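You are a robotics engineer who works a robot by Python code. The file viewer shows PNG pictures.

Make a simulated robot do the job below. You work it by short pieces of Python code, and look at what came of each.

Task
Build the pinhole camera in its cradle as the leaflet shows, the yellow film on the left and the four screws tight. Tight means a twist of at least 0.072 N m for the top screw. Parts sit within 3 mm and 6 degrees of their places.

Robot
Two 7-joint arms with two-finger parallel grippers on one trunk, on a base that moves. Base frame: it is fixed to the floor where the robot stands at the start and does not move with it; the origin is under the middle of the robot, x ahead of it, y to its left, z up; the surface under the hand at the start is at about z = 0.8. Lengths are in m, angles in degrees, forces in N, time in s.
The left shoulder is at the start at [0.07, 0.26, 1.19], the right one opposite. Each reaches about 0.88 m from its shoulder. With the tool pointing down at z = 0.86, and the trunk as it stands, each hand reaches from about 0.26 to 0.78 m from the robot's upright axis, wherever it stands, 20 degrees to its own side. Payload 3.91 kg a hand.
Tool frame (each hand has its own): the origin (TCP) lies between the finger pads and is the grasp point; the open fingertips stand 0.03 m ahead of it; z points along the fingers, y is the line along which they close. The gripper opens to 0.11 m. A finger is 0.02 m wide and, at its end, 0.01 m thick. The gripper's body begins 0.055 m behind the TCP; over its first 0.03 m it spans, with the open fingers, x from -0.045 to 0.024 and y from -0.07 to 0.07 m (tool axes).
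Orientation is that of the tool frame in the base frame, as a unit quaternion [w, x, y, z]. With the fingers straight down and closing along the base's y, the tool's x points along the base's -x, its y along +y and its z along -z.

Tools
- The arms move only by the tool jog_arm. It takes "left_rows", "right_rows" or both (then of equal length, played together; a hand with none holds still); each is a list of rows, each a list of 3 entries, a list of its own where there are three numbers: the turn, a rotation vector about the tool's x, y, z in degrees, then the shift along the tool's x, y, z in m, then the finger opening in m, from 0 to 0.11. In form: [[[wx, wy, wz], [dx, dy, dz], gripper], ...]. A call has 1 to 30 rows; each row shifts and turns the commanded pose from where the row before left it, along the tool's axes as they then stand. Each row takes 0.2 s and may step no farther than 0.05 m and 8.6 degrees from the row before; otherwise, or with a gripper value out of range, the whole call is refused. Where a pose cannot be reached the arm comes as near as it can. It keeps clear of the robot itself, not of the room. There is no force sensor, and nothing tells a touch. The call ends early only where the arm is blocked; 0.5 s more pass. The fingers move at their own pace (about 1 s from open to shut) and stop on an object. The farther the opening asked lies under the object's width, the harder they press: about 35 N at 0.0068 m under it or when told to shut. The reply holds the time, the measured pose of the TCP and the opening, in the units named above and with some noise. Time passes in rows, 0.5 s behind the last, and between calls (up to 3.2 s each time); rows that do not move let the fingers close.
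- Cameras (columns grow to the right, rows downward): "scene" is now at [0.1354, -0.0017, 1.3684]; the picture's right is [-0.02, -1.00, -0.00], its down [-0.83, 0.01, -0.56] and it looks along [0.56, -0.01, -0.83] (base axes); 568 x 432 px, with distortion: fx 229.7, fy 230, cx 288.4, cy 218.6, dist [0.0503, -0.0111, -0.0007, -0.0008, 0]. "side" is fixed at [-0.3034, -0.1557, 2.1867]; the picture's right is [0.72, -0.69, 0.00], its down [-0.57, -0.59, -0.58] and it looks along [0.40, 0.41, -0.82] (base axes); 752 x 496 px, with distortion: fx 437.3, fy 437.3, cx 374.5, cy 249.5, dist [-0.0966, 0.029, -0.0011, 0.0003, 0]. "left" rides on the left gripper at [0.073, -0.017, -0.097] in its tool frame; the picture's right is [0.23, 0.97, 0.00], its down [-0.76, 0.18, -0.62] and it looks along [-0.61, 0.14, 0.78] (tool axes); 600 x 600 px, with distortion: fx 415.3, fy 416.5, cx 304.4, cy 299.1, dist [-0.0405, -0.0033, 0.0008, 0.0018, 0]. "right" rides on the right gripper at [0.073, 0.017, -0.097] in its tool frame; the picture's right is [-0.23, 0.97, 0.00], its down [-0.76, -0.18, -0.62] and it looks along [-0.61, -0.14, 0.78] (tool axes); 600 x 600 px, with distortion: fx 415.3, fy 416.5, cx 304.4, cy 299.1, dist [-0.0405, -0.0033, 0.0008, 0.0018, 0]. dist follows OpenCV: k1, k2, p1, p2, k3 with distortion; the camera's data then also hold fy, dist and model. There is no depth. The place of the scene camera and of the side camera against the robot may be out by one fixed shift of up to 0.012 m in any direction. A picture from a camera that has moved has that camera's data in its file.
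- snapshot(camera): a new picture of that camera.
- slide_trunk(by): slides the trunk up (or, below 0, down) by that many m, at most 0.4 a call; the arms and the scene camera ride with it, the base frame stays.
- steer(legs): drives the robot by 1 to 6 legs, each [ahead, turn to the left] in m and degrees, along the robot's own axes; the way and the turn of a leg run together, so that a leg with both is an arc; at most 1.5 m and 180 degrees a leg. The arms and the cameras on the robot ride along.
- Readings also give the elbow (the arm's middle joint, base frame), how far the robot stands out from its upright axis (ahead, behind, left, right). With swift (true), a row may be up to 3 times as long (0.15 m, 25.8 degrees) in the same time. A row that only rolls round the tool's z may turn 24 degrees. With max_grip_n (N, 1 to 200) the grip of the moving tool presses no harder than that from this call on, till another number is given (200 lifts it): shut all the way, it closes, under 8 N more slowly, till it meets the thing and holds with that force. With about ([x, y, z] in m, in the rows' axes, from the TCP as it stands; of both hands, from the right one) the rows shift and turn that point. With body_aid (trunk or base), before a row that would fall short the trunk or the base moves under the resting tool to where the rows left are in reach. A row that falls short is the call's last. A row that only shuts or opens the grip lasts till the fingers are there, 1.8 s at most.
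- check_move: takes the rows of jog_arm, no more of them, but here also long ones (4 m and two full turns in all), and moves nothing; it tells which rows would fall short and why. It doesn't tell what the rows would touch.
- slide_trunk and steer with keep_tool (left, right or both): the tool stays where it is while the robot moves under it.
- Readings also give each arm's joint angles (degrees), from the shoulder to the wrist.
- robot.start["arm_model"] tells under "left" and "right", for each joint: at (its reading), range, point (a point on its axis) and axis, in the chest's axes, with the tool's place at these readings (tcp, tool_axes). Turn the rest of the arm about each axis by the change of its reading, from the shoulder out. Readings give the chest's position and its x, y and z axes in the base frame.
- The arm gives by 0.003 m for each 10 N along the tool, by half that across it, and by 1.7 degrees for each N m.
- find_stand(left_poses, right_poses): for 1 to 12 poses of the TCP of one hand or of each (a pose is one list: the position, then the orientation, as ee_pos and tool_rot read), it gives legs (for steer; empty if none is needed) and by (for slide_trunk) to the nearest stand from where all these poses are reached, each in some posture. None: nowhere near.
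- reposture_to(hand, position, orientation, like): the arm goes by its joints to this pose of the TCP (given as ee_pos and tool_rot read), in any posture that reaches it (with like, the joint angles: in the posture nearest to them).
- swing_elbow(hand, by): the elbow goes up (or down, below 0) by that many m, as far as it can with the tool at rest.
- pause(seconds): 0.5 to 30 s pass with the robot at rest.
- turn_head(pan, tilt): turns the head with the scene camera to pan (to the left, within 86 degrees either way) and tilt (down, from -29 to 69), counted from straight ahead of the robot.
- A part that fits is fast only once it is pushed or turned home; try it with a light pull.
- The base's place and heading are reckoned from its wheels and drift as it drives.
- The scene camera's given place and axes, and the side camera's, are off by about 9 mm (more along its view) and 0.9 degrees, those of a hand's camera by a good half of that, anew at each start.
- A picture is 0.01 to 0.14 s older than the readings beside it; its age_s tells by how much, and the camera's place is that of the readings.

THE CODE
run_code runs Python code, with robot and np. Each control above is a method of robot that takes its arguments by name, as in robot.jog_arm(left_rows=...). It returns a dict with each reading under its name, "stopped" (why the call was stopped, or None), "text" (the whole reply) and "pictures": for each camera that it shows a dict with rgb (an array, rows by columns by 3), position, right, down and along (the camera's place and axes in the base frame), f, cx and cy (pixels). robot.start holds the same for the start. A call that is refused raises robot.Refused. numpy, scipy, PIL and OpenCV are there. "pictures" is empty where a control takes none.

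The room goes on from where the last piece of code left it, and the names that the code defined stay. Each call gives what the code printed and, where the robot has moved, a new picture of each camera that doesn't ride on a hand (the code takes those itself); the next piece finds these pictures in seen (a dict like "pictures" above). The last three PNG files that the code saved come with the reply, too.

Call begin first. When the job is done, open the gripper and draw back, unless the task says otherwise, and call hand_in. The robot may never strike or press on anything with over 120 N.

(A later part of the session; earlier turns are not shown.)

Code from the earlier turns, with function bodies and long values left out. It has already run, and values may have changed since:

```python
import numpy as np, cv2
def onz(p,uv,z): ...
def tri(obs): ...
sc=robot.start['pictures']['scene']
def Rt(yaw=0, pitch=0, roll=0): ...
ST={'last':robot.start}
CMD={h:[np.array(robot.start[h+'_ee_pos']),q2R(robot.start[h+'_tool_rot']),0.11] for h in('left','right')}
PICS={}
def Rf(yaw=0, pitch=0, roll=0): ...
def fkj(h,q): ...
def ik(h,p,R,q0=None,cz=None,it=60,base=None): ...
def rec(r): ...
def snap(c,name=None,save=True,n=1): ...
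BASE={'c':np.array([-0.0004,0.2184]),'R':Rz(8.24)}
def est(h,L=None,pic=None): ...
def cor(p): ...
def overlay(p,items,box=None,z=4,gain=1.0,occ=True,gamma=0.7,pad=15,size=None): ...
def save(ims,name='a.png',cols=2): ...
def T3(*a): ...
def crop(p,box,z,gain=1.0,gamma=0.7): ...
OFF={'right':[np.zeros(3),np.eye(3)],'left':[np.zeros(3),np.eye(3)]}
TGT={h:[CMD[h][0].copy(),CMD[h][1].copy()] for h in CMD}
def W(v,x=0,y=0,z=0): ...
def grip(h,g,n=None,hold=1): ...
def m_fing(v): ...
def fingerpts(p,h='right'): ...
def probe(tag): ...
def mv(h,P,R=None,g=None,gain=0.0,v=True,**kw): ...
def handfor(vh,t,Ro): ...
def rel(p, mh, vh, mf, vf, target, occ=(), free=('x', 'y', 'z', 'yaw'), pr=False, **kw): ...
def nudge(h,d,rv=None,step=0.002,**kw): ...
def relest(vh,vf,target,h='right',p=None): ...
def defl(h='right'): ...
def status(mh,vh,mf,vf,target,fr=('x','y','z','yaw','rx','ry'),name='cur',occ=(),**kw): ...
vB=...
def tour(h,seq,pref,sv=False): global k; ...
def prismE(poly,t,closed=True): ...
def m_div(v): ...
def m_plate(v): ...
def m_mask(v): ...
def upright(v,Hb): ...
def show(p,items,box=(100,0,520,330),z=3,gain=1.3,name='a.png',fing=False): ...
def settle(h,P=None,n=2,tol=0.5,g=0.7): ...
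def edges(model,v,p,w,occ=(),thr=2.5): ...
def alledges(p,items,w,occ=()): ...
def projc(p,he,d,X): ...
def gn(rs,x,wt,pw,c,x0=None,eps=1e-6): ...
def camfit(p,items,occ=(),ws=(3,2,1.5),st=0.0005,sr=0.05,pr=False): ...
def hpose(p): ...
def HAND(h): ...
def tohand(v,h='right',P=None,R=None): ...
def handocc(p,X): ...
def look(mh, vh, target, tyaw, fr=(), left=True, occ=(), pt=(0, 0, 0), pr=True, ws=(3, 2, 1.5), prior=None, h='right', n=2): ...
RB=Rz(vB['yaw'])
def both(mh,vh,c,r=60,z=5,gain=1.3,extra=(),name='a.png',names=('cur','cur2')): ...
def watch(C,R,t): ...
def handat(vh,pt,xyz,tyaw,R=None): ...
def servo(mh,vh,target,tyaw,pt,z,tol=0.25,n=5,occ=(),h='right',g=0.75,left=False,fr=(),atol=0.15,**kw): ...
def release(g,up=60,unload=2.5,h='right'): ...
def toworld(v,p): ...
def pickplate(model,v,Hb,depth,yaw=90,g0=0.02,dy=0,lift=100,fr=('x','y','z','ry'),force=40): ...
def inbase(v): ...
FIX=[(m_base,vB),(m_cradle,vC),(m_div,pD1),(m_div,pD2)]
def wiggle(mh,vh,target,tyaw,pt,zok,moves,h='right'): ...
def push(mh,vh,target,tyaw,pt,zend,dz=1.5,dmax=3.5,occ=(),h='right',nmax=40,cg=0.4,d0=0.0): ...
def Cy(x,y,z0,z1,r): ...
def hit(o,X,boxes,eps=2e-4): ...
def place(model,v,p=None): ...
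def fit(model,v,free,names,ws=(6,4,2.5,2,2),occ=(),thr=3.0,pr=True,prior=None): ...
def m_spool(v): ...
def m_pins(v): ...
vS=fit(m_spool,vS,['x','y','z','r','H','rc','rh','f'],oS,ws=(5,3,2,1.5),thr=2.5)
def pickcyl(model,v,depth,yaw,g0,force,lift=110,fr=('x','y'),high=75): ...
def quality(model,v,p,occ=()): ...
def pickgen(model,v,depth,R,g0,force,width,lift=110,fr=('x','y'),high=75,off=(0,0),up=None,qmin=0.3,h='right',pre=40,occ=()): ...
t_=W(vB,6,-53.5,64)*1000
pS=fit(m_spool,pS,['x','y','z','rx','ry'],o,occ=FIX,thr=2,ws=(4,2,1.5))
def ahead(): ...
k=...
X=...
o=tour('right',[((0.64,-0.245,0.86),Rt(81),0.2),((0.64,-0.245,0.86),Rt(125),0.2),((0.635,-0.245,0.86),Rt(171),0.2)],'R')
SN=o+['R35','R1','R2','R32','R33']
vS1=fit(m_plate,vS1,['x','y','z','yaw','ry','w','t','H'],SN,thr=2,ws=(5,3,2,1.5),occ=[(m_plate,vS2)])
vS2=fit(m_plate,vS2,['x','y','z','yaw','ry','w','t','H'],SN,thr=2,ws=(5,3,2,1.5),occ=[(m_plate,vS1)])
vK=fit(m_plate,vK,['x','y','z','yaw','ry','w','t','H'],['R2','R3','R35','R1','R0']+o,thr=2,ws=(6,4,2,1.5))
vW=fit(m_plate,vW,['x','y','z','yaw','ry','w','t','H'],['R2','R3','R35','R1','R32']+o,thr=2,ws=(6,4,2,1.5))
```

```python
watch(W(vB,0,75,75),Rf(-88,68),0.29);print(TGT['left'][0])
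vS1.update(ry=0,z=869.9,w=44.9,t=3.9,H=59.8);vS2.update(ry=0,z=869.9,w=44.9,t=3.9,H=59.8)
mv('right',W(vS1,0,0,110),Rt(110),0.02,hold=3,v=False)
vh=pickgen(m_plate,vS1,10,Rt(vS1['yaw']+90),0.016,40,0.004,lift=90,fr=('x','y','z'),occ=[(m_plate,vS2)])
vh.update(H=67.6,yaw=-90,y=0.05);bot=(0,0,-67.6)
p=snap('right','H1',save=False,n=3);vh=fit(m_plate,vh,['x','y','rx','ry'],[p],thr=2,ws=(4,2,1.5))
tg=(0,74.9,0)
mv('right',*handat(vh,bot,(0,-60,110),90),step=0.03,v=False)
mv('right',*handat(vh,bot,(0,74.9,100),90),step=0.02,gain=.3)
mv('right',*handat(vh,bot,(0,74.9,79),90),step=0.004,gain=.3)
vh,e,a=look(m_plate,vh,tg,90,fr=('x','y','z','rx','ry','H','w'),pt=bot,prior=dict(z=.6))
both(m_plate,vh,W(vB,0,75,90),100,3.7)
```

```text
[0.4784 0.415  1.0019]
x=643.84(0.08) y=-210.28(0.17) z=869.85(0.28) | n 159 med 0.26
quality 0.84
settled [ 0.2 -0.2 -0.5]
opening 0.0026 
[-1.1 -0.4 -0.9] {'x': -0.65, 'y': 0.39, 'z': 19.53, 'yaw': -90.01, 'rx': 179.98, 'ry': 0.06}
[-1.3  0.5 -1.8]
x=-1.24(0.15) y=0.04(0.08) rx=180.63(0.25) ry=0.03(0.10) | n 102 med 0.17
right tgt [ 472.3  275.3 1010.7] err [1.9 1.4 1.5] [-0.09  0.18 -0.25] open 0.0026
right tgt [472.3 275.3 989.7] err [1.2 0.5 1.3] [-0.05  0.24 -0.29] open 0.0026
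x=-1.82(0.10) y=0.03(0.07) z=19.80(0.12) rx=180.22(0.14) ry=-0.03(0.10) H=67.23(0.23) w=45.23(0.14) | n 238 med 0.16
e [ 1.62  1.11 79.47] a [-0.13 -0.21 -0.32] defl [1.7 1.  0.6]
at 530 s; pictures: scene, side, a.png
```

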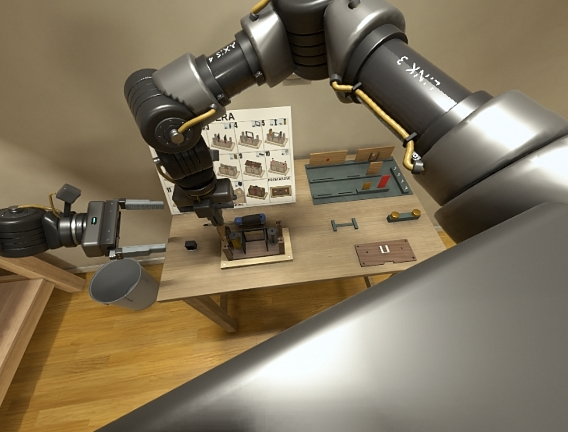

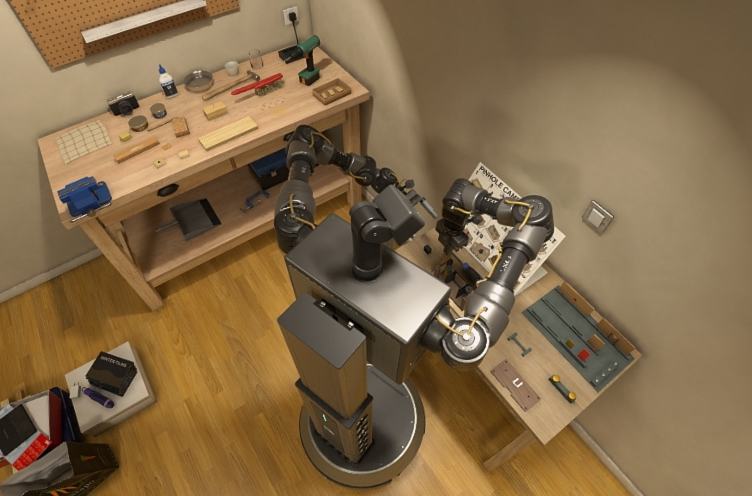

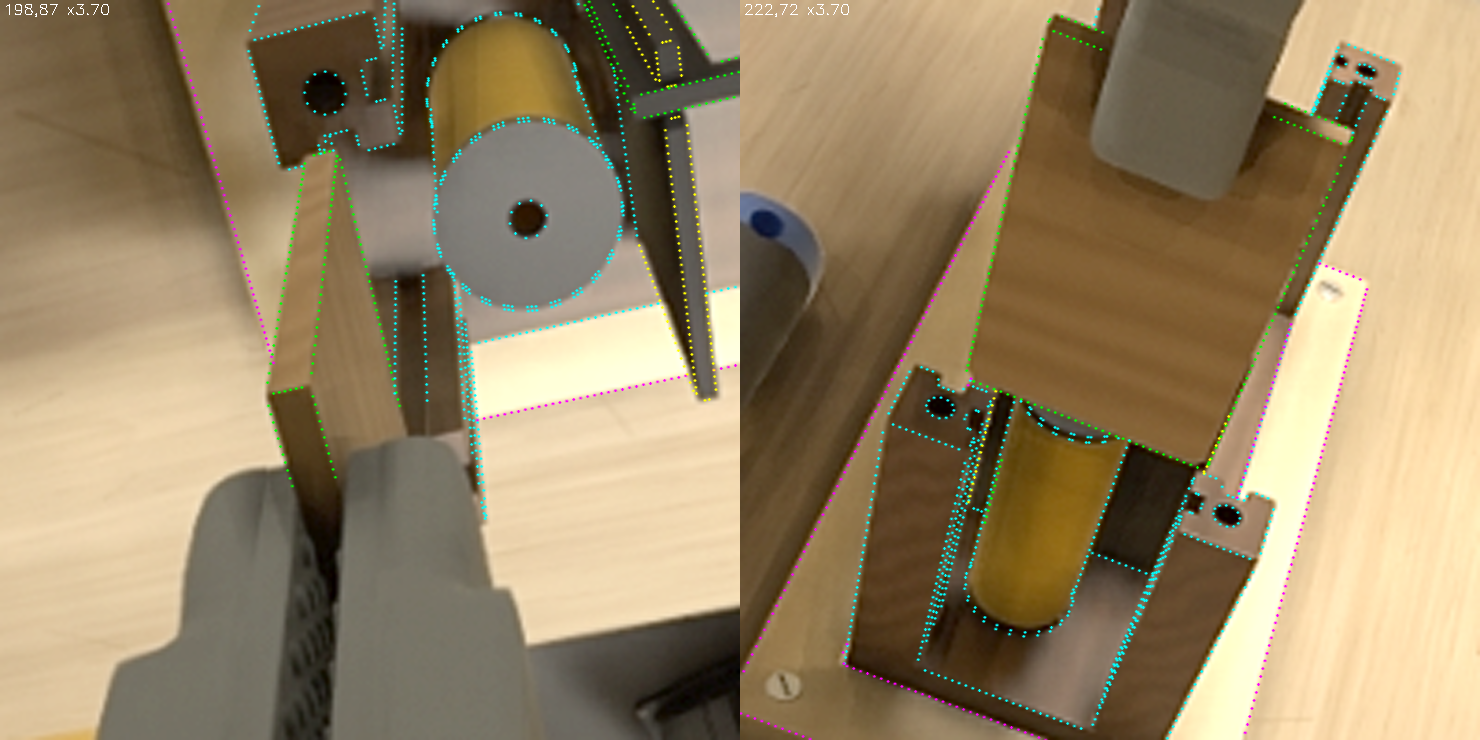

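```python
import io,contextlib
@contextlib.contextmanager
def quiet(n=2):
    b=io.StringIO()
    try:
        with contextlib.redirect_stdout(b): yield
    finally:
        L=b.getvalue().strip().split('\n');print('\n'.join(['(%d lines)'%len(L)]+L[-n:]))
def curdefl(h='right'): return RB.T@(hpose(PICS['cur'])[0]-CMD[h][0]-OFF[h][0])*1000
def enter(mh,vh,tg,tyaw,pt,zm,depth=4,tol=0.3,dmax=2.2,h='right',dz=1.3,amp=0.7):
    D=[]
    with quiet(1):
        vh,e,a=servo(mh,vh,tg,tyaw,pt,zm+4,tol=0.5,n=2,h=h);D.append(curdefl(h)[2])
        vh,e,a=servo(mh,vh,tg,tyaw,pt,zm+1.1,tol=tol,n=5,h=h);D.append(curdefl(h)[2])
    d0=float(np.mean(D))
    for attempt in range(3):
        with quiet(3): vh,e,a=push(mh,vh,tg,tyaw,pt,zm-depth,dz=dz,dmax=dmax,d0=d0,h=h)
        if e[2]<zm-depth: return vh,e,a,d0
        z0=e[2];A=amp*(1+0.4*attempt)
        with quiet(2): vh,e,a=wiggle(mh,vh,tg,tyaw,pt,z0-0.9,[(-e[0],-e[1],0),(A,0,0),(-A,A,0),(-A,-A,0),(A,-A,0),(A,0,0),(0,2*A,0),(-2*A,0,0),(0,-2*A,0),(A,A,0)],h=h)
        if e[2]>z0-0.9: break
    print('NOT ENTERED');return vh,e,a,d0
bot=(0,0,-vh['H'])
vh,e,a,d0=enter(m_plate,vh,tg,90,bot,68)
zrel=64.3+1.5+(30-vh['z'])-vh['H'];print('release height',zrel)
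if e[2]<64.5:
    with quiet(3): vh,e,a=push(m_plate,vh,tg,90,bot,zrel+5,dz=4,dmax=3,d0=d0)
    with quiet(2): vh,e,a=push(m_plate,vh,tg,90,bot,zrel+0.5,dz=1.2,dmax=3,d0=d0)
vh,e,a=look(m_plate,vh,tg,90,fr=('x','y','z','rx','ry'),pt=bot,prior=dict(z=.6))
both(m_plate,vh,W(vB,0,75,55),100,3.7)
```

```text
(9 lines)
e [-0.48  0.36 69.23] a [-0.09  0.07 -0.1 ] defl [1.4 1.8 0.8]
(4 lines)
e [-0.42  0.55 66.5 ] a [-0.12  0.07 -0.07] defl [1.2 2.  0.6]
e [-0.38  0.57 65.25] a [-0.13  0.09 -0.08] defl [1.1 2.1 0.7]
e [-1.08  0.64 63.75] a [-0.19  0.06 -0.09] defl [0.2 2.2 0.5]
release height 8.767397841883692
(13 lines)
e [-0.03  0.49 19.87] a [-0.21  0.1  -0.11] defl [0.6 2.1 0.6]
e [ 0.25 -0.02 16.35] a [-0.03  0.12 -0.16] defl [0.9 1.3 1.1]
e [-0.83  0.1  11.6 ] a [-0.1   0.02 -0.  ] defl [-0.4  1.5  0.3]
(2 lines)
e [-0.35  0.45 10.05] a [-0.11  0.04 -0.05] defl [ 0.2  1.9 -0. ]
e [ 0.05 -0.14  8.99] a [-0.11  0.26 -0.06] defl [0.8 1.3 0.1]
x=-1.88(0.26) y=0.01(0.12) z=20.04(0.32) rx=180.09(1.15) ry=-0.01(0.23) | n 56 med 0.11
e [ 0.15 -0.09  8.77] a [-0.09  0.14 -0.06] defl [0.8 1.3 0.1]
at 549 s; pictures: scene, side, a.png
```

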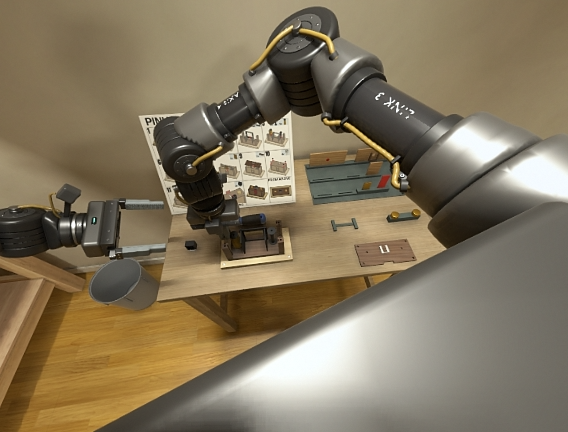

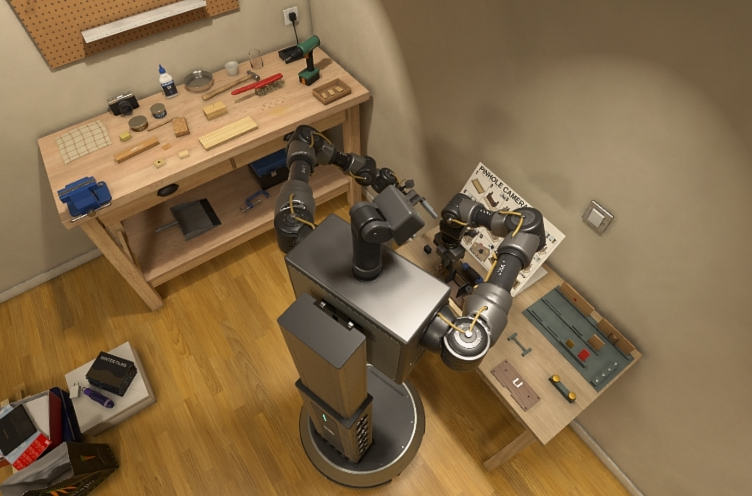

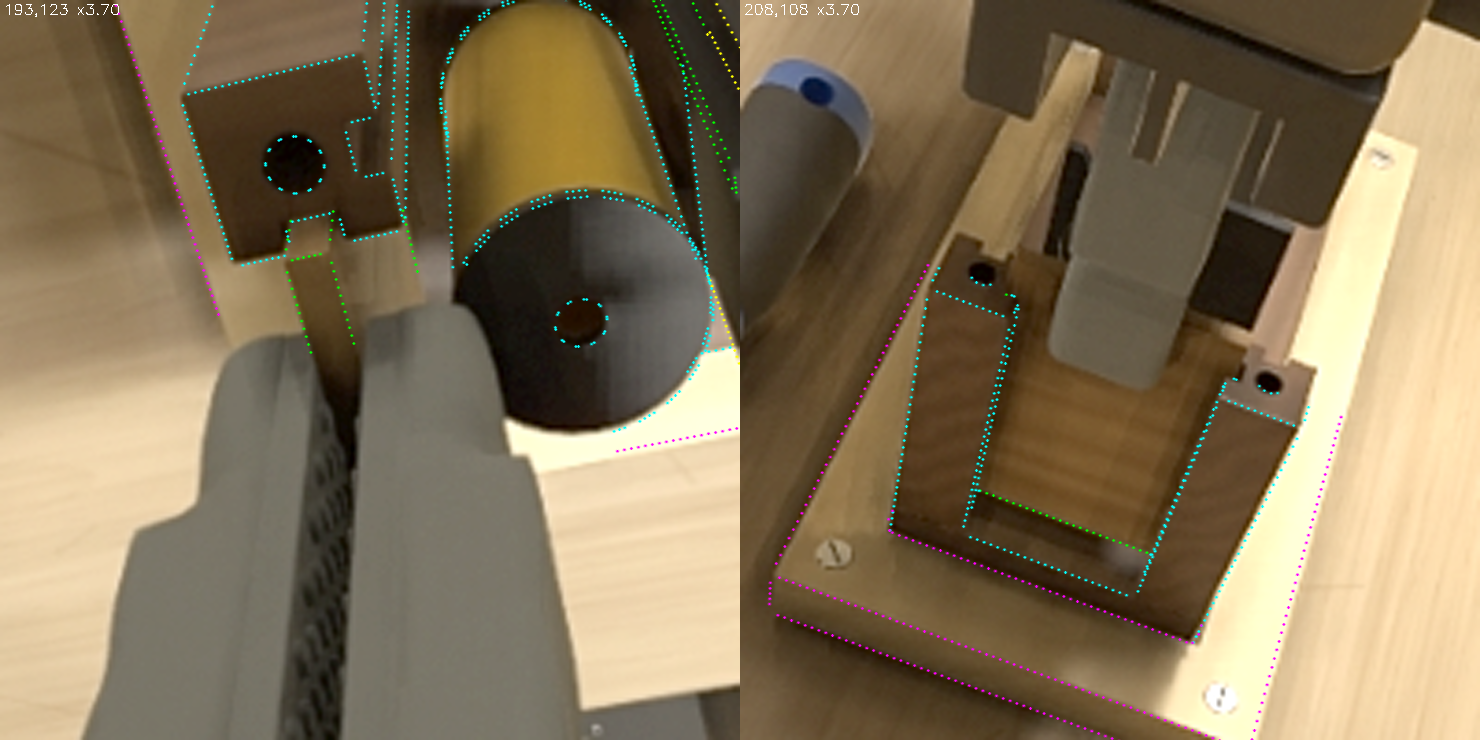

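```python
def atbase(v,x,y,z,yaw):
    t=W(vB,x,y,z)*1000;v={k_:x_ for k_,x_ in v.items() if k_ not in('inhand','_hand')};v.update(x=t[0],y=t[1],z=t[2],yaw=vB['yaw']+yaw,rx=0,ry=0);return v
def verify(m,v,fr=('x','y','z','rx','ry'),left=True,ws=(4,2,1.5),extra=()):
    ps=[snap('right','cur',save=False,n=2)]+([snap('left','cur2',save=False,n=2)] if left else [])
    for p in ps: camfit(p,FIX,[(m,v)])
    v=fit(m,v,list(fr),ps+list(extra),occ=FIX,thr=2,ws=ws);print(inbase(v),['%.2f'%quality(m,v,p,FIX) for p in ps]);return v
release(0.011,45,unload=0)
pS1=verify(m_plate,atbase(vh,0,74.9,67.4,90))
save([overlay(n,[(m_plate,pS1)]+FIX,size=(600,500),gain=1.3,pad=40) for n in ('cur','cur2')],'b.png')
FIX.append((m_plate,pS1))
nudge('right',[0,0,40],step=0.02)
mv('right',W(vS2,0,0,120),Rt(110),0.016,hold=2,v=False)
watch(W(vB,0,-65,80),Rf(-48,62),0.33)
vh=pickgen(m_plate,vS2,10,Rt(vS2['yaw']+90),0.016,40,0.004,lift=90,fr=('x','y','z'))
vh.update(H=67.3,w=45.1,yaw=-90,y=0.05);bot=(0,0,-67.3)
p=snap('right','H1',save=False,n=3);vh=fit(m_plate,vh,['x','y','rx','ry'],[p],thr=2,ws=(4,2,1.5))
tg=(0,-74.9,0)
mv('right',*handat(vh,bot,(0,-74.9,105),90),step=0.03,gain=.3)
mv('right',*handat(vh,bot,(0,-74.9,79),90),step=0.004,gain=.3)
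vh,e,a=look(m_plate,vh,tg,90,fr=('x','y','z','rx','ry'),pt=bot,prior=dict(z=.6))
both(m_plate,vh,W(vB,0,-75,90),100,3.7)
```

```text
opening 0.0108 
x=471.16(0.23) y=275.39(0.08) z=891.26(0.14) rx=-0.34(0.54) ry=-0.09(0.13) | n 148 med 0.11
(array([-0.09, 74.86, 67.68]), array([90.  , -0.09, -0.34])) ['0.81', '0.81']
left hand would fall short: row 6 (row 6: joint 4 at its end (1 is at the shoulder); short by 0.012 m and 2.0 degrees; the last pose is in reach with the trunk moved by 0.05 m; with body_aid the robot looks for a place from which the rows are in reach)
Traceback (most recent call last):
  File "code73", line 14, in <module>
    watch(W(vB,0,-65,80),Rf(-48,62),0.33)
    ~~~~~^^^^^^^^^^^^^^^^^^^^^^^^^^^^^^^^
  File "code47", line 42, in watch
    def watch(C,R,t): mv('left',view('left',C,R,t),R,v=False,hold=1)
                      ~~^^^^^^^^^^^^^^^^^^^^^^^^^^^^^^^^^^^^^^^^^^^^
  File "code32", line 5, in mv
    go(h,P-OFF[h][0],OFF[h][1].T@R,g,**kw);TGT[h]=[P,R]
    ~~^^^^^^^^^^^^^^^^^^^^^^^^^^^^^^^^^^^^
  File "code20", line 8, in go
    if 'would fall short' in t: print(t); raise RuntimeError('would fall short')
                                          ^^^^^^^^^^^^^^^^^^^^^^^^^^^^^^^^^^^^^^
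RuntimeError: would fall short
at 557 s; pictures: scene, side, b.png
```

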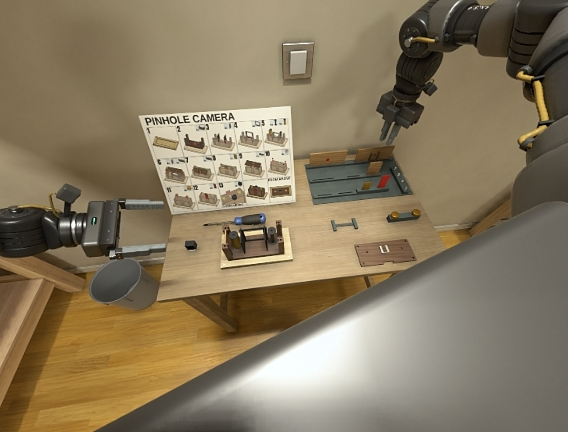

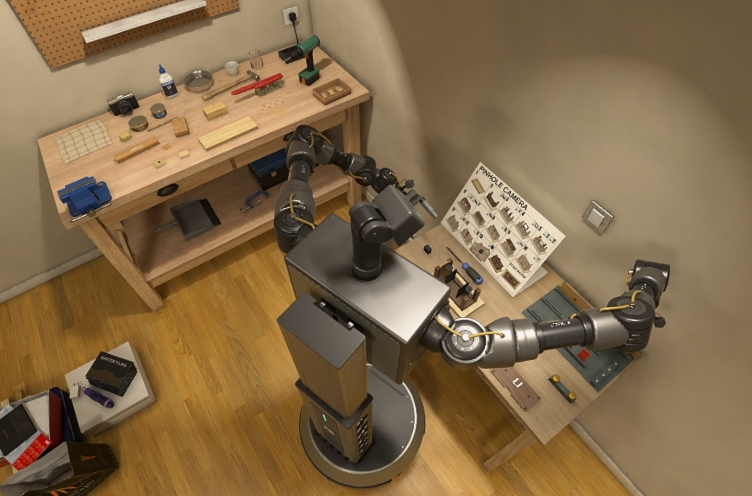

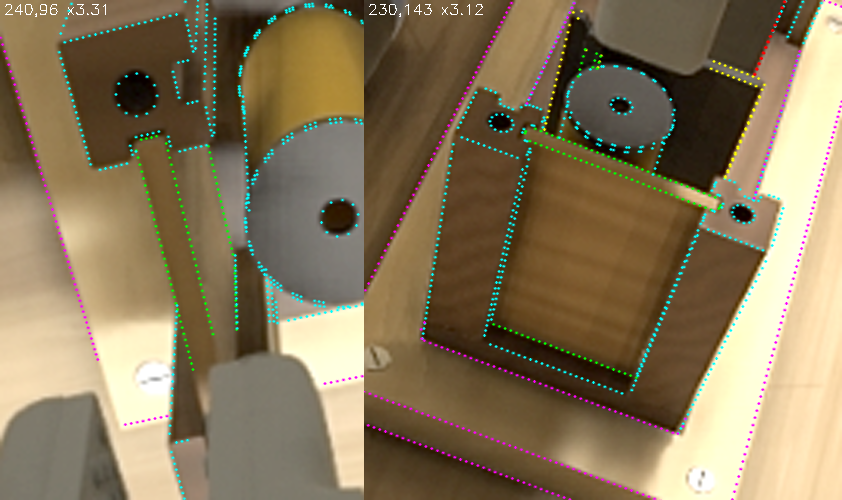

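```python
watch(W(vB,0,-75,85),Rf(-80,68),0.31);print(RB.T@(TGT['left'][0]-W(vB)))
vh=pickgen(m_plate,vS2,10,Rt(vS2['yaw']+90),0.016,40,0.004,lift=90,fr=('x','y','z'))
vh.update(H=67.4,w=45.1,yaw=-90,y=0.05);bot=(0,0,-67.4)
p=snap('right','H1',save=False,n=3);vh=fit(m_plate,vh,['x','y','rx','ry'],[p],thr=2,ws=(4,2,1.5))
tg=(0,-74.9,0)
mv('right',*handat(vh,bot,(0,-110,105),90),step=0.03)
mv('right',*handat(vh,bot,(0,-74.9,95),90),step=0.01,gain=.3)
mv('right',*handat(vh,bot,(0,-74.9,79),90),step=0.004,gain=.3)
vh,e,a=look(m_plate,vh,tg,90,fr=('x','y','z','rx','ry'),pt=bot,prior=dict(z=.6))
both(m_plate,vh,W(vB,0,-75,90),100,3.7)
```

```text
[-0.0376  0.074   0.2026]
x=632.53(0.08) y=-278.81(0.15) z=869.96(0.28) | n 162 med 0.30
quality 0.77
settled [ 1.1 -0.3  0. ]
opening 0.0025 
[-0.5  0.4 -0.9] {'x': -0.26, 'y': 0.78, 'z': 19.59, 'yaw': -89.93, 'rx': -179.98, 'ry': -0.06}
[ 0.5  1.5 -0.1]
x=-0.06(0.14) y=0.10(0.08) rx=-180.80(0.33) ry=-0.64(0.09) | n 108 med 0.16
right tgt [ 441.4   92.8 1015.6] err [ 1.5  1.3 -0.1] [0.02 0.27 0.31] open 0.0025
right tgt [ 447.1  127.5 1005.6] err [ 1.7  2.3 -0.1] [0.05 0.25 0.29] open 0.0025
right tgt [447.1 127.5 989.6] err [0.9 1.1 0.6] [0.01 0.28 0.26] open 0.0025
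x=-0.08(0.10) y=0.08(0.07) z=19.87(0.13) rx=-180.27(0.17) ry=-0.06(0.09) | n 244 med 0.25
e [-1.46  1.45 79.76] a [0.57 0.87 0.35] defl [-0.5  0.4  0.9]
at 576 s; pictures: scene, side, a.png
```

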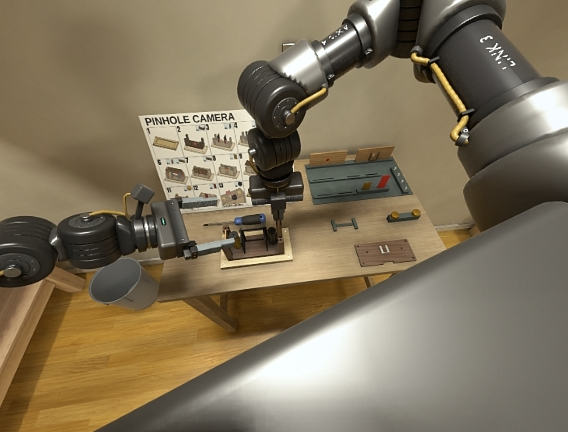

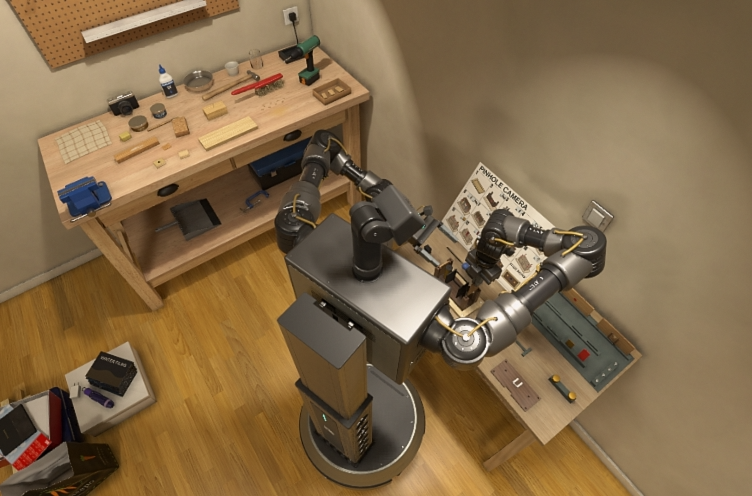

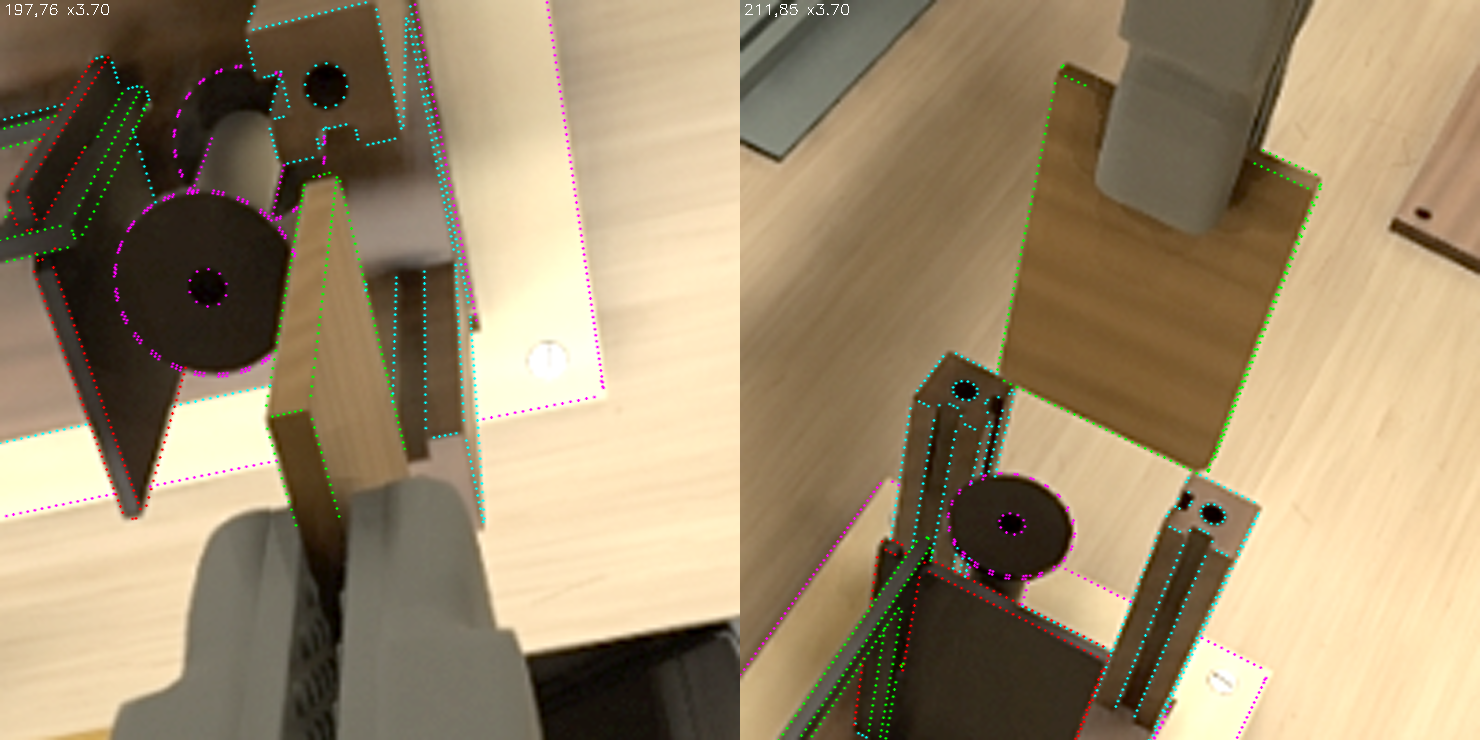

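```python
with quiet(1): vh,e,a=servo(m_plate,vh,tg,90,bot,75,tol=0.6,n=2)
vh,e,a=look(m_plate,vh,tg,90,fr=('x','y','z','rx','ry'),pt=bot,prior=dict(z=.6))
vh,e,a,d0=enter(m_plate,vh,tg,90,bot,68)
zrel=64.3+1.5+(30-vh['z'])-vh['H'];print('release height',zrel)
if e[2]<64.5:
    with quiet(2): vh,e,a=push(m_plate,vh,tg,90,bot,zrel+5,dz=4,dmax=3,d0=d0)
    with quiet(1): vh,e,a=push(m_plate,vh,tg,90,bot,zrel+0.5,dz=1.2,dmax=3,d0=d0)
    if e[2]<zrel+2:
        release(0.011,45,unload=0)
        pS2=verify(m_plate,atbase(vh,0,-74.9,67.6,90))
        save([overlay(n,[(m_plate,pS2)]+FIX,size=(600,500),gain=1.3,pad=40) for n in ('cur','cur2')],'b.png')
        FIX.append((m_plate,pS2))
```

```text
(3 lines)
e [ 0.6  -0.13 74.97] a [-0.   -0.28 -0.15] defl [-0.3  0.5  0.8]
x=-0.03(0.12) y=0.04(0.07) z=20.13(0.14) rx=-180.20(0.19) ry=-0.08(0.10) | n 240 med 0.22
e [ 0.57 -0.11 74.71] a [-0.02 -0.21 -0.15] defl [-0.3  0.5  0.8]
(9 lines)
e [-0.17 -0.2  69.26] a [-0.14 -0.16  0.28] defl [-0.7 -0.8 -0.4]
(5 lines)
e [ 0.51  0.42 66.49] a [-0.33 -0.15  0.29] defl [0.5 0.1 0.7]
e [ 0.44  0.27 64.28] a [-0.18 -0.13  0.25] defl [ 0.6 -0.1 -0.2]
e [-0.23  0.27 63.06] a [-0.21 -0.2   0.29] defl [ 0.  -0.1 -0.1]
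release height 8.265157812226818
(13 lines)
e [ 1.29  0.1  15.95] a [-0.18 -0.24  0.18] defl [ 1.3 -0.4  0.8]
e [-0.36 -0.12 11.67] a [-0.18 -0.12  0.21] defl [ 0.3 -0.6  0.5]
(2 lines)
e [0.13 0.1  8.76] a [-0.23 -0.21  0.25] defl [ 0.7 -0.3  0. ]
opening 0.0109 
x=446.70(0.22) y=127.83(0.07) z=891.09(0.16) rx=0.08(0.63) ry=-0.05(0.14) | n 149 med 0.12
(array([ -0.16, -74.72,  67.51]), array([90.  , -0.05,  0.08])) ['0.90', '0.97']
at 601 s; pictures: scene, side, b.png
```

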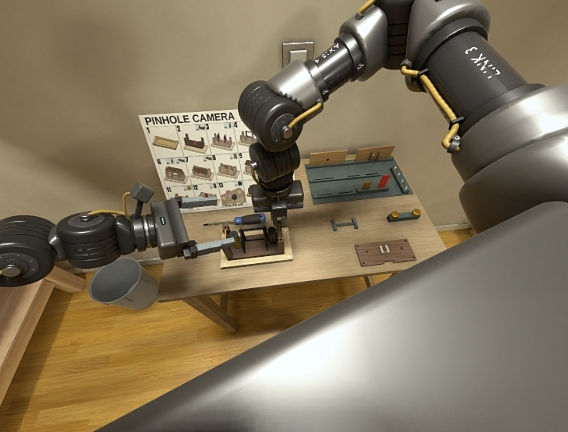

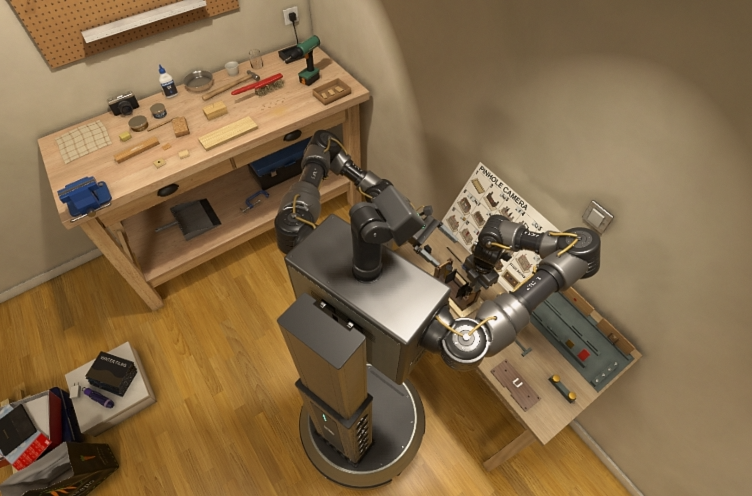

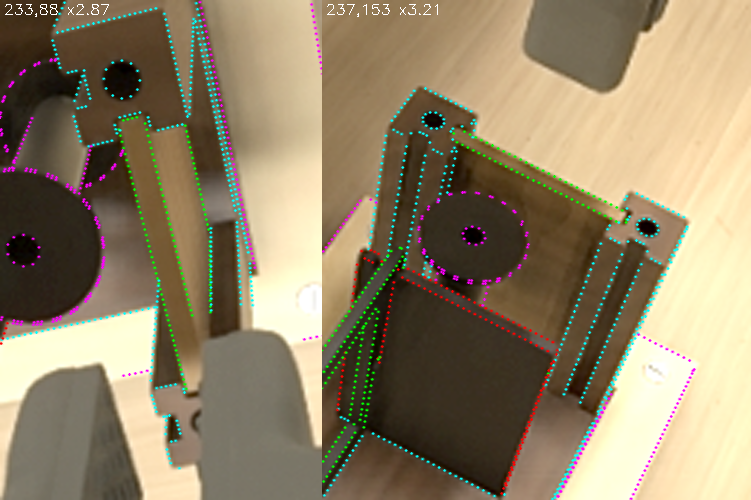

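```python
nudge('right',[0,0,50],step=0.02)
vK.update(ry=0,z=869.8,w=139,t=4)
mv('right',W(vK,-90,-12,100),Rt(vK['yaw']+90),0.016,hold=2)
watch(W(vB,28,45,80),Rf(-55,66),0.30);print(RB.T@(TGT['left'][0]-W(vB)))
mv('right',W(vK,-20,-12,70),step=0.02);print(ST['last']['right_joint angles'],ST['last']['right_elbow'])
_,_,_,Pj=fkj('right',np.array(ST['last']['right_joint angles']));print([np.round(RB.T@(np.r_[BASE['c'],ST['last']['chest position'][2]]+BASE['R']@x_-W(vB)),3) for x_ in Pj[3:]])
vh=pickgen(m_plate,vK,9,Rt(vK['yaw']+90),0.016,40,0.004,lift=22,fr=('x','y','z'),off=(0,-12),high=60)
nudge('right',RB@[-70,0,60],step=0.015)
vh.update(H=67.5,yaw=-90,y=0.05);bot=(0,0,-67.5)
p=snap('right','H1',save=False,n=3);vh=fit(m_plate,vh,['x','y','rx','ry','yaw'],[p],thr=2,ws=(4,2,1.5),prior=dict(yaw=.3))
tg=(28.05,0,0)
mv('right',*handat(vh,bot,(60,-150,110),0),step=0.03)
mv('right',*handat(vh,bot,(28,0,100),0),step=0.02,gain=.3)
mv('right',*handat(vh,bot,(28,0,79),0),step=0.004,gain=.3)
vh,e,a=look(m_plate,vh,tg,0,fr=('x','y','z','rx','ry','yaw','w'),pt=bot,prior=dict(z=.6,yaw=.3))
save([overlay('cur',[(m_plate,vh)]+FIX,(150,0,400,250),3,1.3),overlay('cur2',[(m_plate,vh)]+FIX,(200,20,480,270),3,1.3)])
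```

```text
right tgt [ 641.6 -135.   969.8] err [ 0.6 -2.1 -0.5] [-0.06 -0.34  0.01] open 0.0159
[-0.0621  0.1557  0.1955]
right tgt [ 710.7 -146.6  939.8] err [-0.2 -1.5 -1.1] [ 0.19 -0.12  0.18] open 0.0159
[90.6, 27.7, -127.4, 36.9, -65.8, 29.3, 33.0] [0.473, -0.1303, 1.266]
[array([ 0.066, -0.327,  0.44 ]), array([ 0.284, -0.273,  0.373]), array([ 0.305, -0.304,  0.305]), array([ 0.305, -0.304,  0.25 ])]
x=732.27(0.06) y=-137.85(0.08) z=869.89(0.29) | n 217 med 0.16
quality 0.96
STOPPED None time: 613.9
left_ee_pos: [0.4214, 0.3636, 1.0189]
left_tool_rot: [0.252, 0.744, -0.388, 0.482]
left_opening: 0.1099
left_joint angles: [77.9, 48.8, -116.5, 131.8, 7.8, -24.5, -112.5]
left_elbow: [0.251, 0.785, 1.2072]
right_ee_pos: [0.7266, -0.1474, 0.8919]
right_tool_rot: [0.002, -0.647, 0.763, 0.0]
right_opening: 0.0159
right_joint angles: [82.0, 18.6, -145.8, 19.0, -52.1, 49.1, 40.1]
right_elbow: [0.4758, -0.0826, 1.2016]
right hand out of reach, approached as far as the arm can: row 1 (row 1: joint 3 at its end (1 is at the shoulder); short by 0.003 m and 0.0 degrees)
right joints allow a turn about the tool's z of: [130.0, -210.0]
trunk travel left (down, up): [-0.791, 0.149]
robot x, y, heading: [0.0001, 0.2172, 8.3]
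stands out: [0.729, 0.284, 0.603, 0.559]
chest position: [0.0, 0.2178, 1.2786]
chest axes: [[0.9897, 0.1434, -0.0002], [-0.1434, 0.9897, 0.0], [0.0002, 0.0, 1.0]]
head pan, tilt: [-25.0, 55.9]
Traceback (most recent call last):
  File "code63", line 16, in pickgen
    mv(h,W(u,*off,36-depth),step=0.004,v=False);mv(h,W(u,*off,30-depth),step=0.002,v=False);settle(h)
                                                                                            ~~~~~~^^^
  File "code43", line 7, in settle
    nudge(h,-g*e)
    ~~~~~^^^^^^^^
  File "code34", line 4, in nudge
    go(h,CMD[h][0]+np.array(d,float)/1000,R,step=step,check=False,**kw)
    ~~^^^^^^^^^^^^^^^^^^^^^^^^^^^^^^^^^^^^^^^^^^^^^^^^^^^^^^^^^^^^^^^^^
  File "code20", line 12, in go
    print('STOPPED',r['stopped'],r['text']); CMD[h]=[*meas(h),g]; raise RuntimeError('stopped')
                                                                  ^^^^^^^^^^^^^^^^^^^^^^^^^^^^^
RuntimeError: stopped
at 614 s; pictures: scene, side
```

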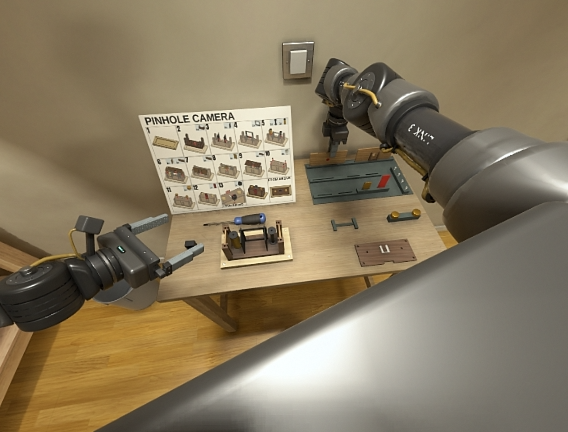

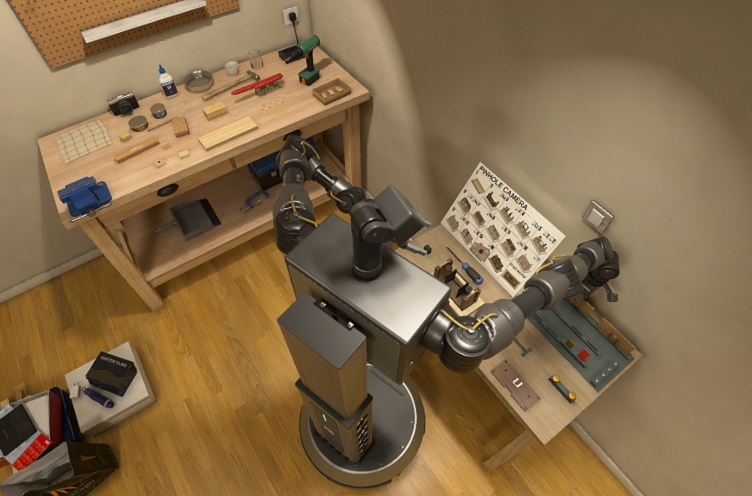

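```python
nudge('right',[-2,0,35],step=0.005)
for cz in(1.28,1.22,1.18,1.14): print(cz,ik('right',W(vK,0,-12,21),Rt(80.5),cz=cz),ik('right',W(vW,0,-12,21),Rt(80.5),cz=cz))
r=rec(robot.slide_trunk(by=-0.10,keep_tool='both'));print(r['text'])
```

```text
1.28 (array([  83.,   19., -147.,   21.,  -47.,   51.,   45.]), 0.0189, 0, array([ 0.475, -0.084,  1.207])) (array([  73.,   32., -147.,    2.,   -3.,   73.,   70.]), 0.1553, 0, array([ 0.438, -0.169,  1.16 ]))
1.22 (array([  91.,   22., -144.,   28.,  -58.,   45.,   38.]), 0.0, 3, array([ 0.479, -0.099,  1.2  ])) (array([  85.,   33., -147.,   13.,  -31.,   70.,   45.]), 0.138, 0, array([ 0.454, -0.17 ,  1.164]))
1.18 (array([  95.,   23., -143.,   31.,  -63.,   45.,   36.]), 0.0, 4, array([ 0.479, -0.104,  1.19 ])) (array([  91.,   33., -147.,   18.,  -41.,   68.,   37.]), 0.1455, 0, array([ 0.458, -0.17 ,  1.163]))
1.14 (array([ 100.,   23., -145.,   34.,  -65.,   47.,   35.]), 0.0, 2, array([ 0.476, -0.106,  1.178])) (array([  98.,   33., -147.,   22.,  -47.,   69.,   32.]), 0.1669, 0, array([ 0.458, -0.17 ,  1.16 ]))
time: 617.9
left_ee_pos: [0.4214, 0.3636, 1.0192]
left_tool_rot: [0.252, 0.744, -0.388, 0.482]
left_opening: 0.1099
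left_joint angles: [96.3, 49.9, -115.4, 139.5, -4.1, -26.4, -92.6]
left_elbow: [0.2528, 0.791, 1.1971]
right_ee_pos: [0.727, -0.1476, 0.9278]
right_tool_rot: [0.002, -0.647, 0.763, -0.001]
right_opening: 0.0159
right_joint angles: [96.9, 22.1, -135.3, 26.4, -74.4, 40.8, 25.2]
right_elbow: [0.4778, -0.0984, 1.2033]
trunk travel left (down, up): [-0.691, 0.249]
robot x, y, heading: [0.0001, 0.2172, 8.3]
stands out: [0.727, 0.284, 0.608, 0.558]
chest position: [0.0001, 0.2176, 1.1803]
chest axes: [[0.9897, 0.1434, 0.0], [-0.1434, 0.9897, -0.0001], [0.0, 0.0001, 1.0]]
head pan, tilt: [-25.0, 55.9]
at 618 s; pictures: scene, side
```

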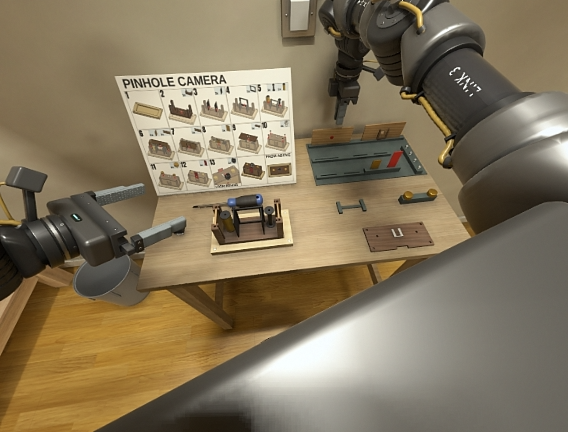

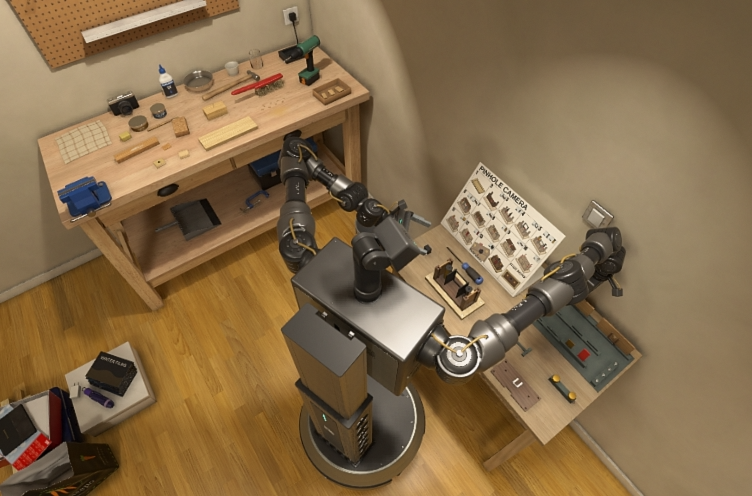

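```python
def resync(h):
    P,R=est(h);CMD[h]=[P.copy(),R.copy(),CMD[h][2]];OFF[h]=[np.zeros(3),np.eye(3)];TGT[h]=[P.copy(),R.copy()]
resync('right');resync('left')
mv('right',W(vK,0,-12,56),Rt(vK['yaw']+90),step=0.003,gain=.6);mv('right',W(vK,0,-12,52),step=0.003,gain=.5)
vh=pickgen(m_plate,vK,9,Rt(vK['yaw']+90),0.016,40,0.004,lift=22,fr=('x','y','z'),off=(0,-12),high=48)
nudge('right',RB@[-70,0,60],step=0.015)
vh.update(H=67.5,yaw=-90,y=0.05);bot=(0,0,-67.5)
p=snap('right','H1',save=False,n=3);vh=fit(m_plate,vh,['x','y','rx','ry','yaw'],[p],thr=2,ws=(4,2,1.5),prior=dict(yaw=.3))
tg=(28.05,0,0)
mv('right',*handat(vh,bot,(60,-150,110),0),step=0.03)
mv('right',*handat(vh,bot,(28,0,100),0),step=0.02,gain=.3)
mv('right',*handat(vh,bot,(28,0,79),0),step=0.004,gain=.3)
vh,e,a=look(m_plate,vh,tg,0,fr=('x','y','z','rx','ry','yaw','w'),pt=bot,prior=dict(z=.6,yaw=.3))
save([overlay('cur',[(m_plate,vh)]+FIX,(150,0,400,250),3,1.3),overlay('cur2',[(m_plate,vh)]+FIX,(200,20,480,270),3,1.3)])
```

```text
right tgt [ 730.4 -149.9  925.8] err [ 0.3 -0.4  0.2] [ 0.07 -0.16  0.15] open 0.0159
right tgt [ 730.4 -149.9  921.8] err [-0.4  0.6 -1.5] [ 0.11 -0.14 -0.47] open 0.0159
x=732.39(0.06) y=-138.12(0.07) z=869.87(0.29) | n 242 med 0.15
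quality 0.96
settled [ 1.6 -0.   0.2]
opening 0.0029 
[ 0.1  1.2 -0.8] {'x': -11.88, 'y': 1.22, 'z': 20.59, 'yaw': -89.92, 'rx': 179.86, 'ry': 0.48}
[-0.8 -0.2  0.3]
x=-11.92(0.07) y=0.11(0.10) rx=179.89(0.14) ry=-0.14(0.06) yaw=-89.98(0.11) | n 186 med 0.14
right tgt [ 491.9   31.9 1021.6] err [ 1.6 -0.   2.7] [ 0.04  0.36 -0.1 ] open 0.0029
right tgt [ 484.8  185.1 1011.6] err [0.7 2.7 1.9] [ 0.03  0.33 -0.11] open 0.0029
right tgt [484.8 185.1 990.6] err [0.8 1.6 1.6] [-0.13 -0.13 -0.07] open 0.0029
x=-12.21(0.13) y=0.08(0.12) z=21.04(0.23) rx=179.84(0.12) ry=0.03(0.06) yaw=-90.11(0.10) w=139.23(0.29) | n 401 med 0.18
e [ 0.49  1.14 80.19] a [-0.16 -0.35  0.05] defl [-0.1  0.6  1.5]
at 636 s; pictures: scene, side, a.png
```

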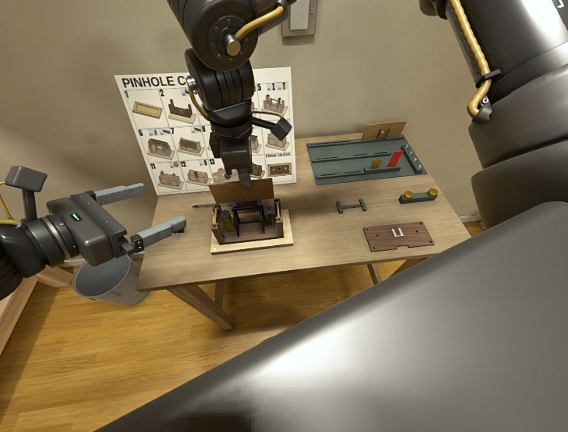

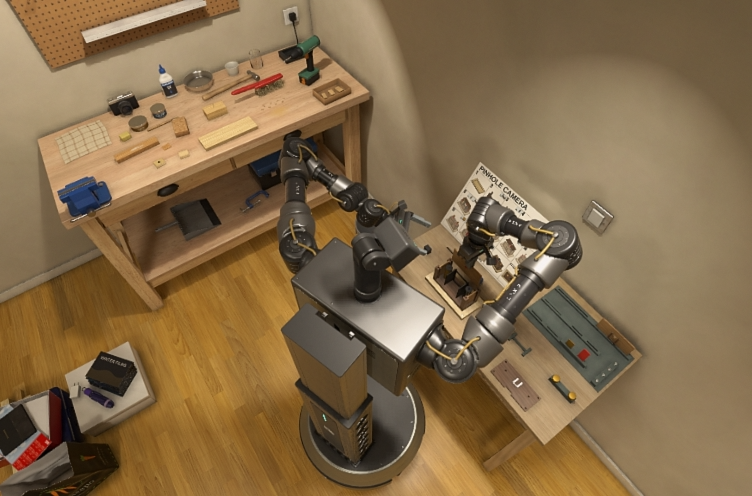

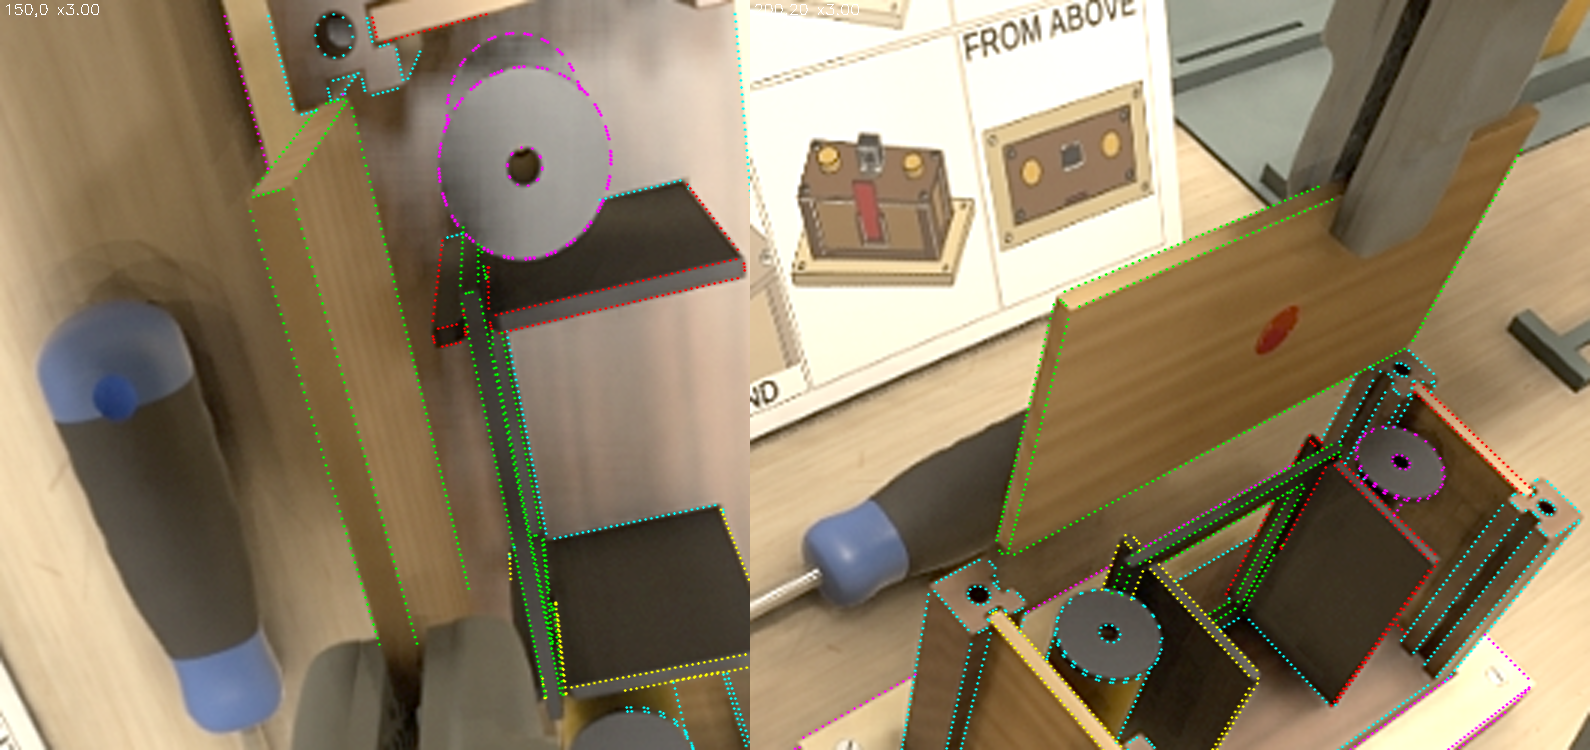

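```python
vh,e,a,d0=enter(m_plate,vh,tg,0,bot,68)
vh,e,a=look(m_plate,vh,tg,0,fr=('x','y','z','rx','ry','yaw'),pt=bot,prior=dict(z=.6,yaw=.3))
zrel=67.2+1.5+(30-vh['z'])-vh['H'];print('release height',zrel)
if e[2]<64.5 and abs(a[0])<0.8:
    with quiet(3): vh,e,a=push(m_plate,vh,tg,0,bot,zrel+5,dz=4,dmax=3,d0=d0)
    with quiet(1): vh,e,a=push(m_plate,vh,tg,0,bot,zrel+0.5,dz=1.2,dmax=3,d0=d0)
    if e[2]<zrel+2:
        release(0.011,55,unload=0)
        pK=verify(m_plate,atbase(vh,28.05,0,67.6,0),fr=('x','y','z','rx','ry','yaw'))
        save([overlay(n,[(m_plate,pK)]+FIX,size=(700,600),gain=1.3,pad=40) for n in ('cur','cur2')],'b.png')
        FIX.append((m_plate,pK))
```

```text
(7 lines)
e [-0.21 -0.21 69.32] a [-0.1   0.14  0.09] defl [ 0.1 -1.2  2.1]
(5 lines)
e [-0.28  0.69 65.84] a [-0.08  0.16  0.05] defl [-0.2 -0.4  2.5]
e [-0.19  0.69 64.21] a [-0.15  0.2   0.04] defl [-0.1  0.   2.2]
e [-0.06  0.05 62.58] a [-0.04  0.15  0.05] defl [-0.  -0.5  1.9]
x=-12.16(0.07) y=0.12(0.07) z=20.83(0.17) rx=179.89(0.14) ry=0.14(0.07) yaw=-90.09(0.07) | n 383 med 0.20
e [ 0.04  0.05 62.8 ] a [0.01 0.04 0.03] defl [-0.  -0.5  1.9]
release height 10.372134911653518
(13 lines)
e [ 0.25 -0.03 19.74] a [-0.03  0.05 -0.02] defl [ 0.4 -0.4  2.8]
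e [ 0.24  0.3  15.52] a [-0.03  0.06 -0.01] defl [ 0.4 -0.1  2.6]
e [ 0.14  0.62 12.13] a [-0.02  0.03  0.02] defl [0.2 0.2 3.2]
(3 lines)
e [ 0.26 -0.15  8.9 ] a [-0.01  0.03 -0.02] defl [ 0.3 -0.2  3.6]
opening 0.0106 
x=487.15(0.11) y=196.62(0.17) z=891.14(0.27) rx=0.12(0.34) ry=-0.08(0.09) yaw=-9.52(0.13) | n 300 med 0.15
(array([28.54, -0.25, 67.56]), array([-0.13, -0.08,  0.12])) ['0.93', '0.99']
at 659 s; pictures: scene, side, b.png
```

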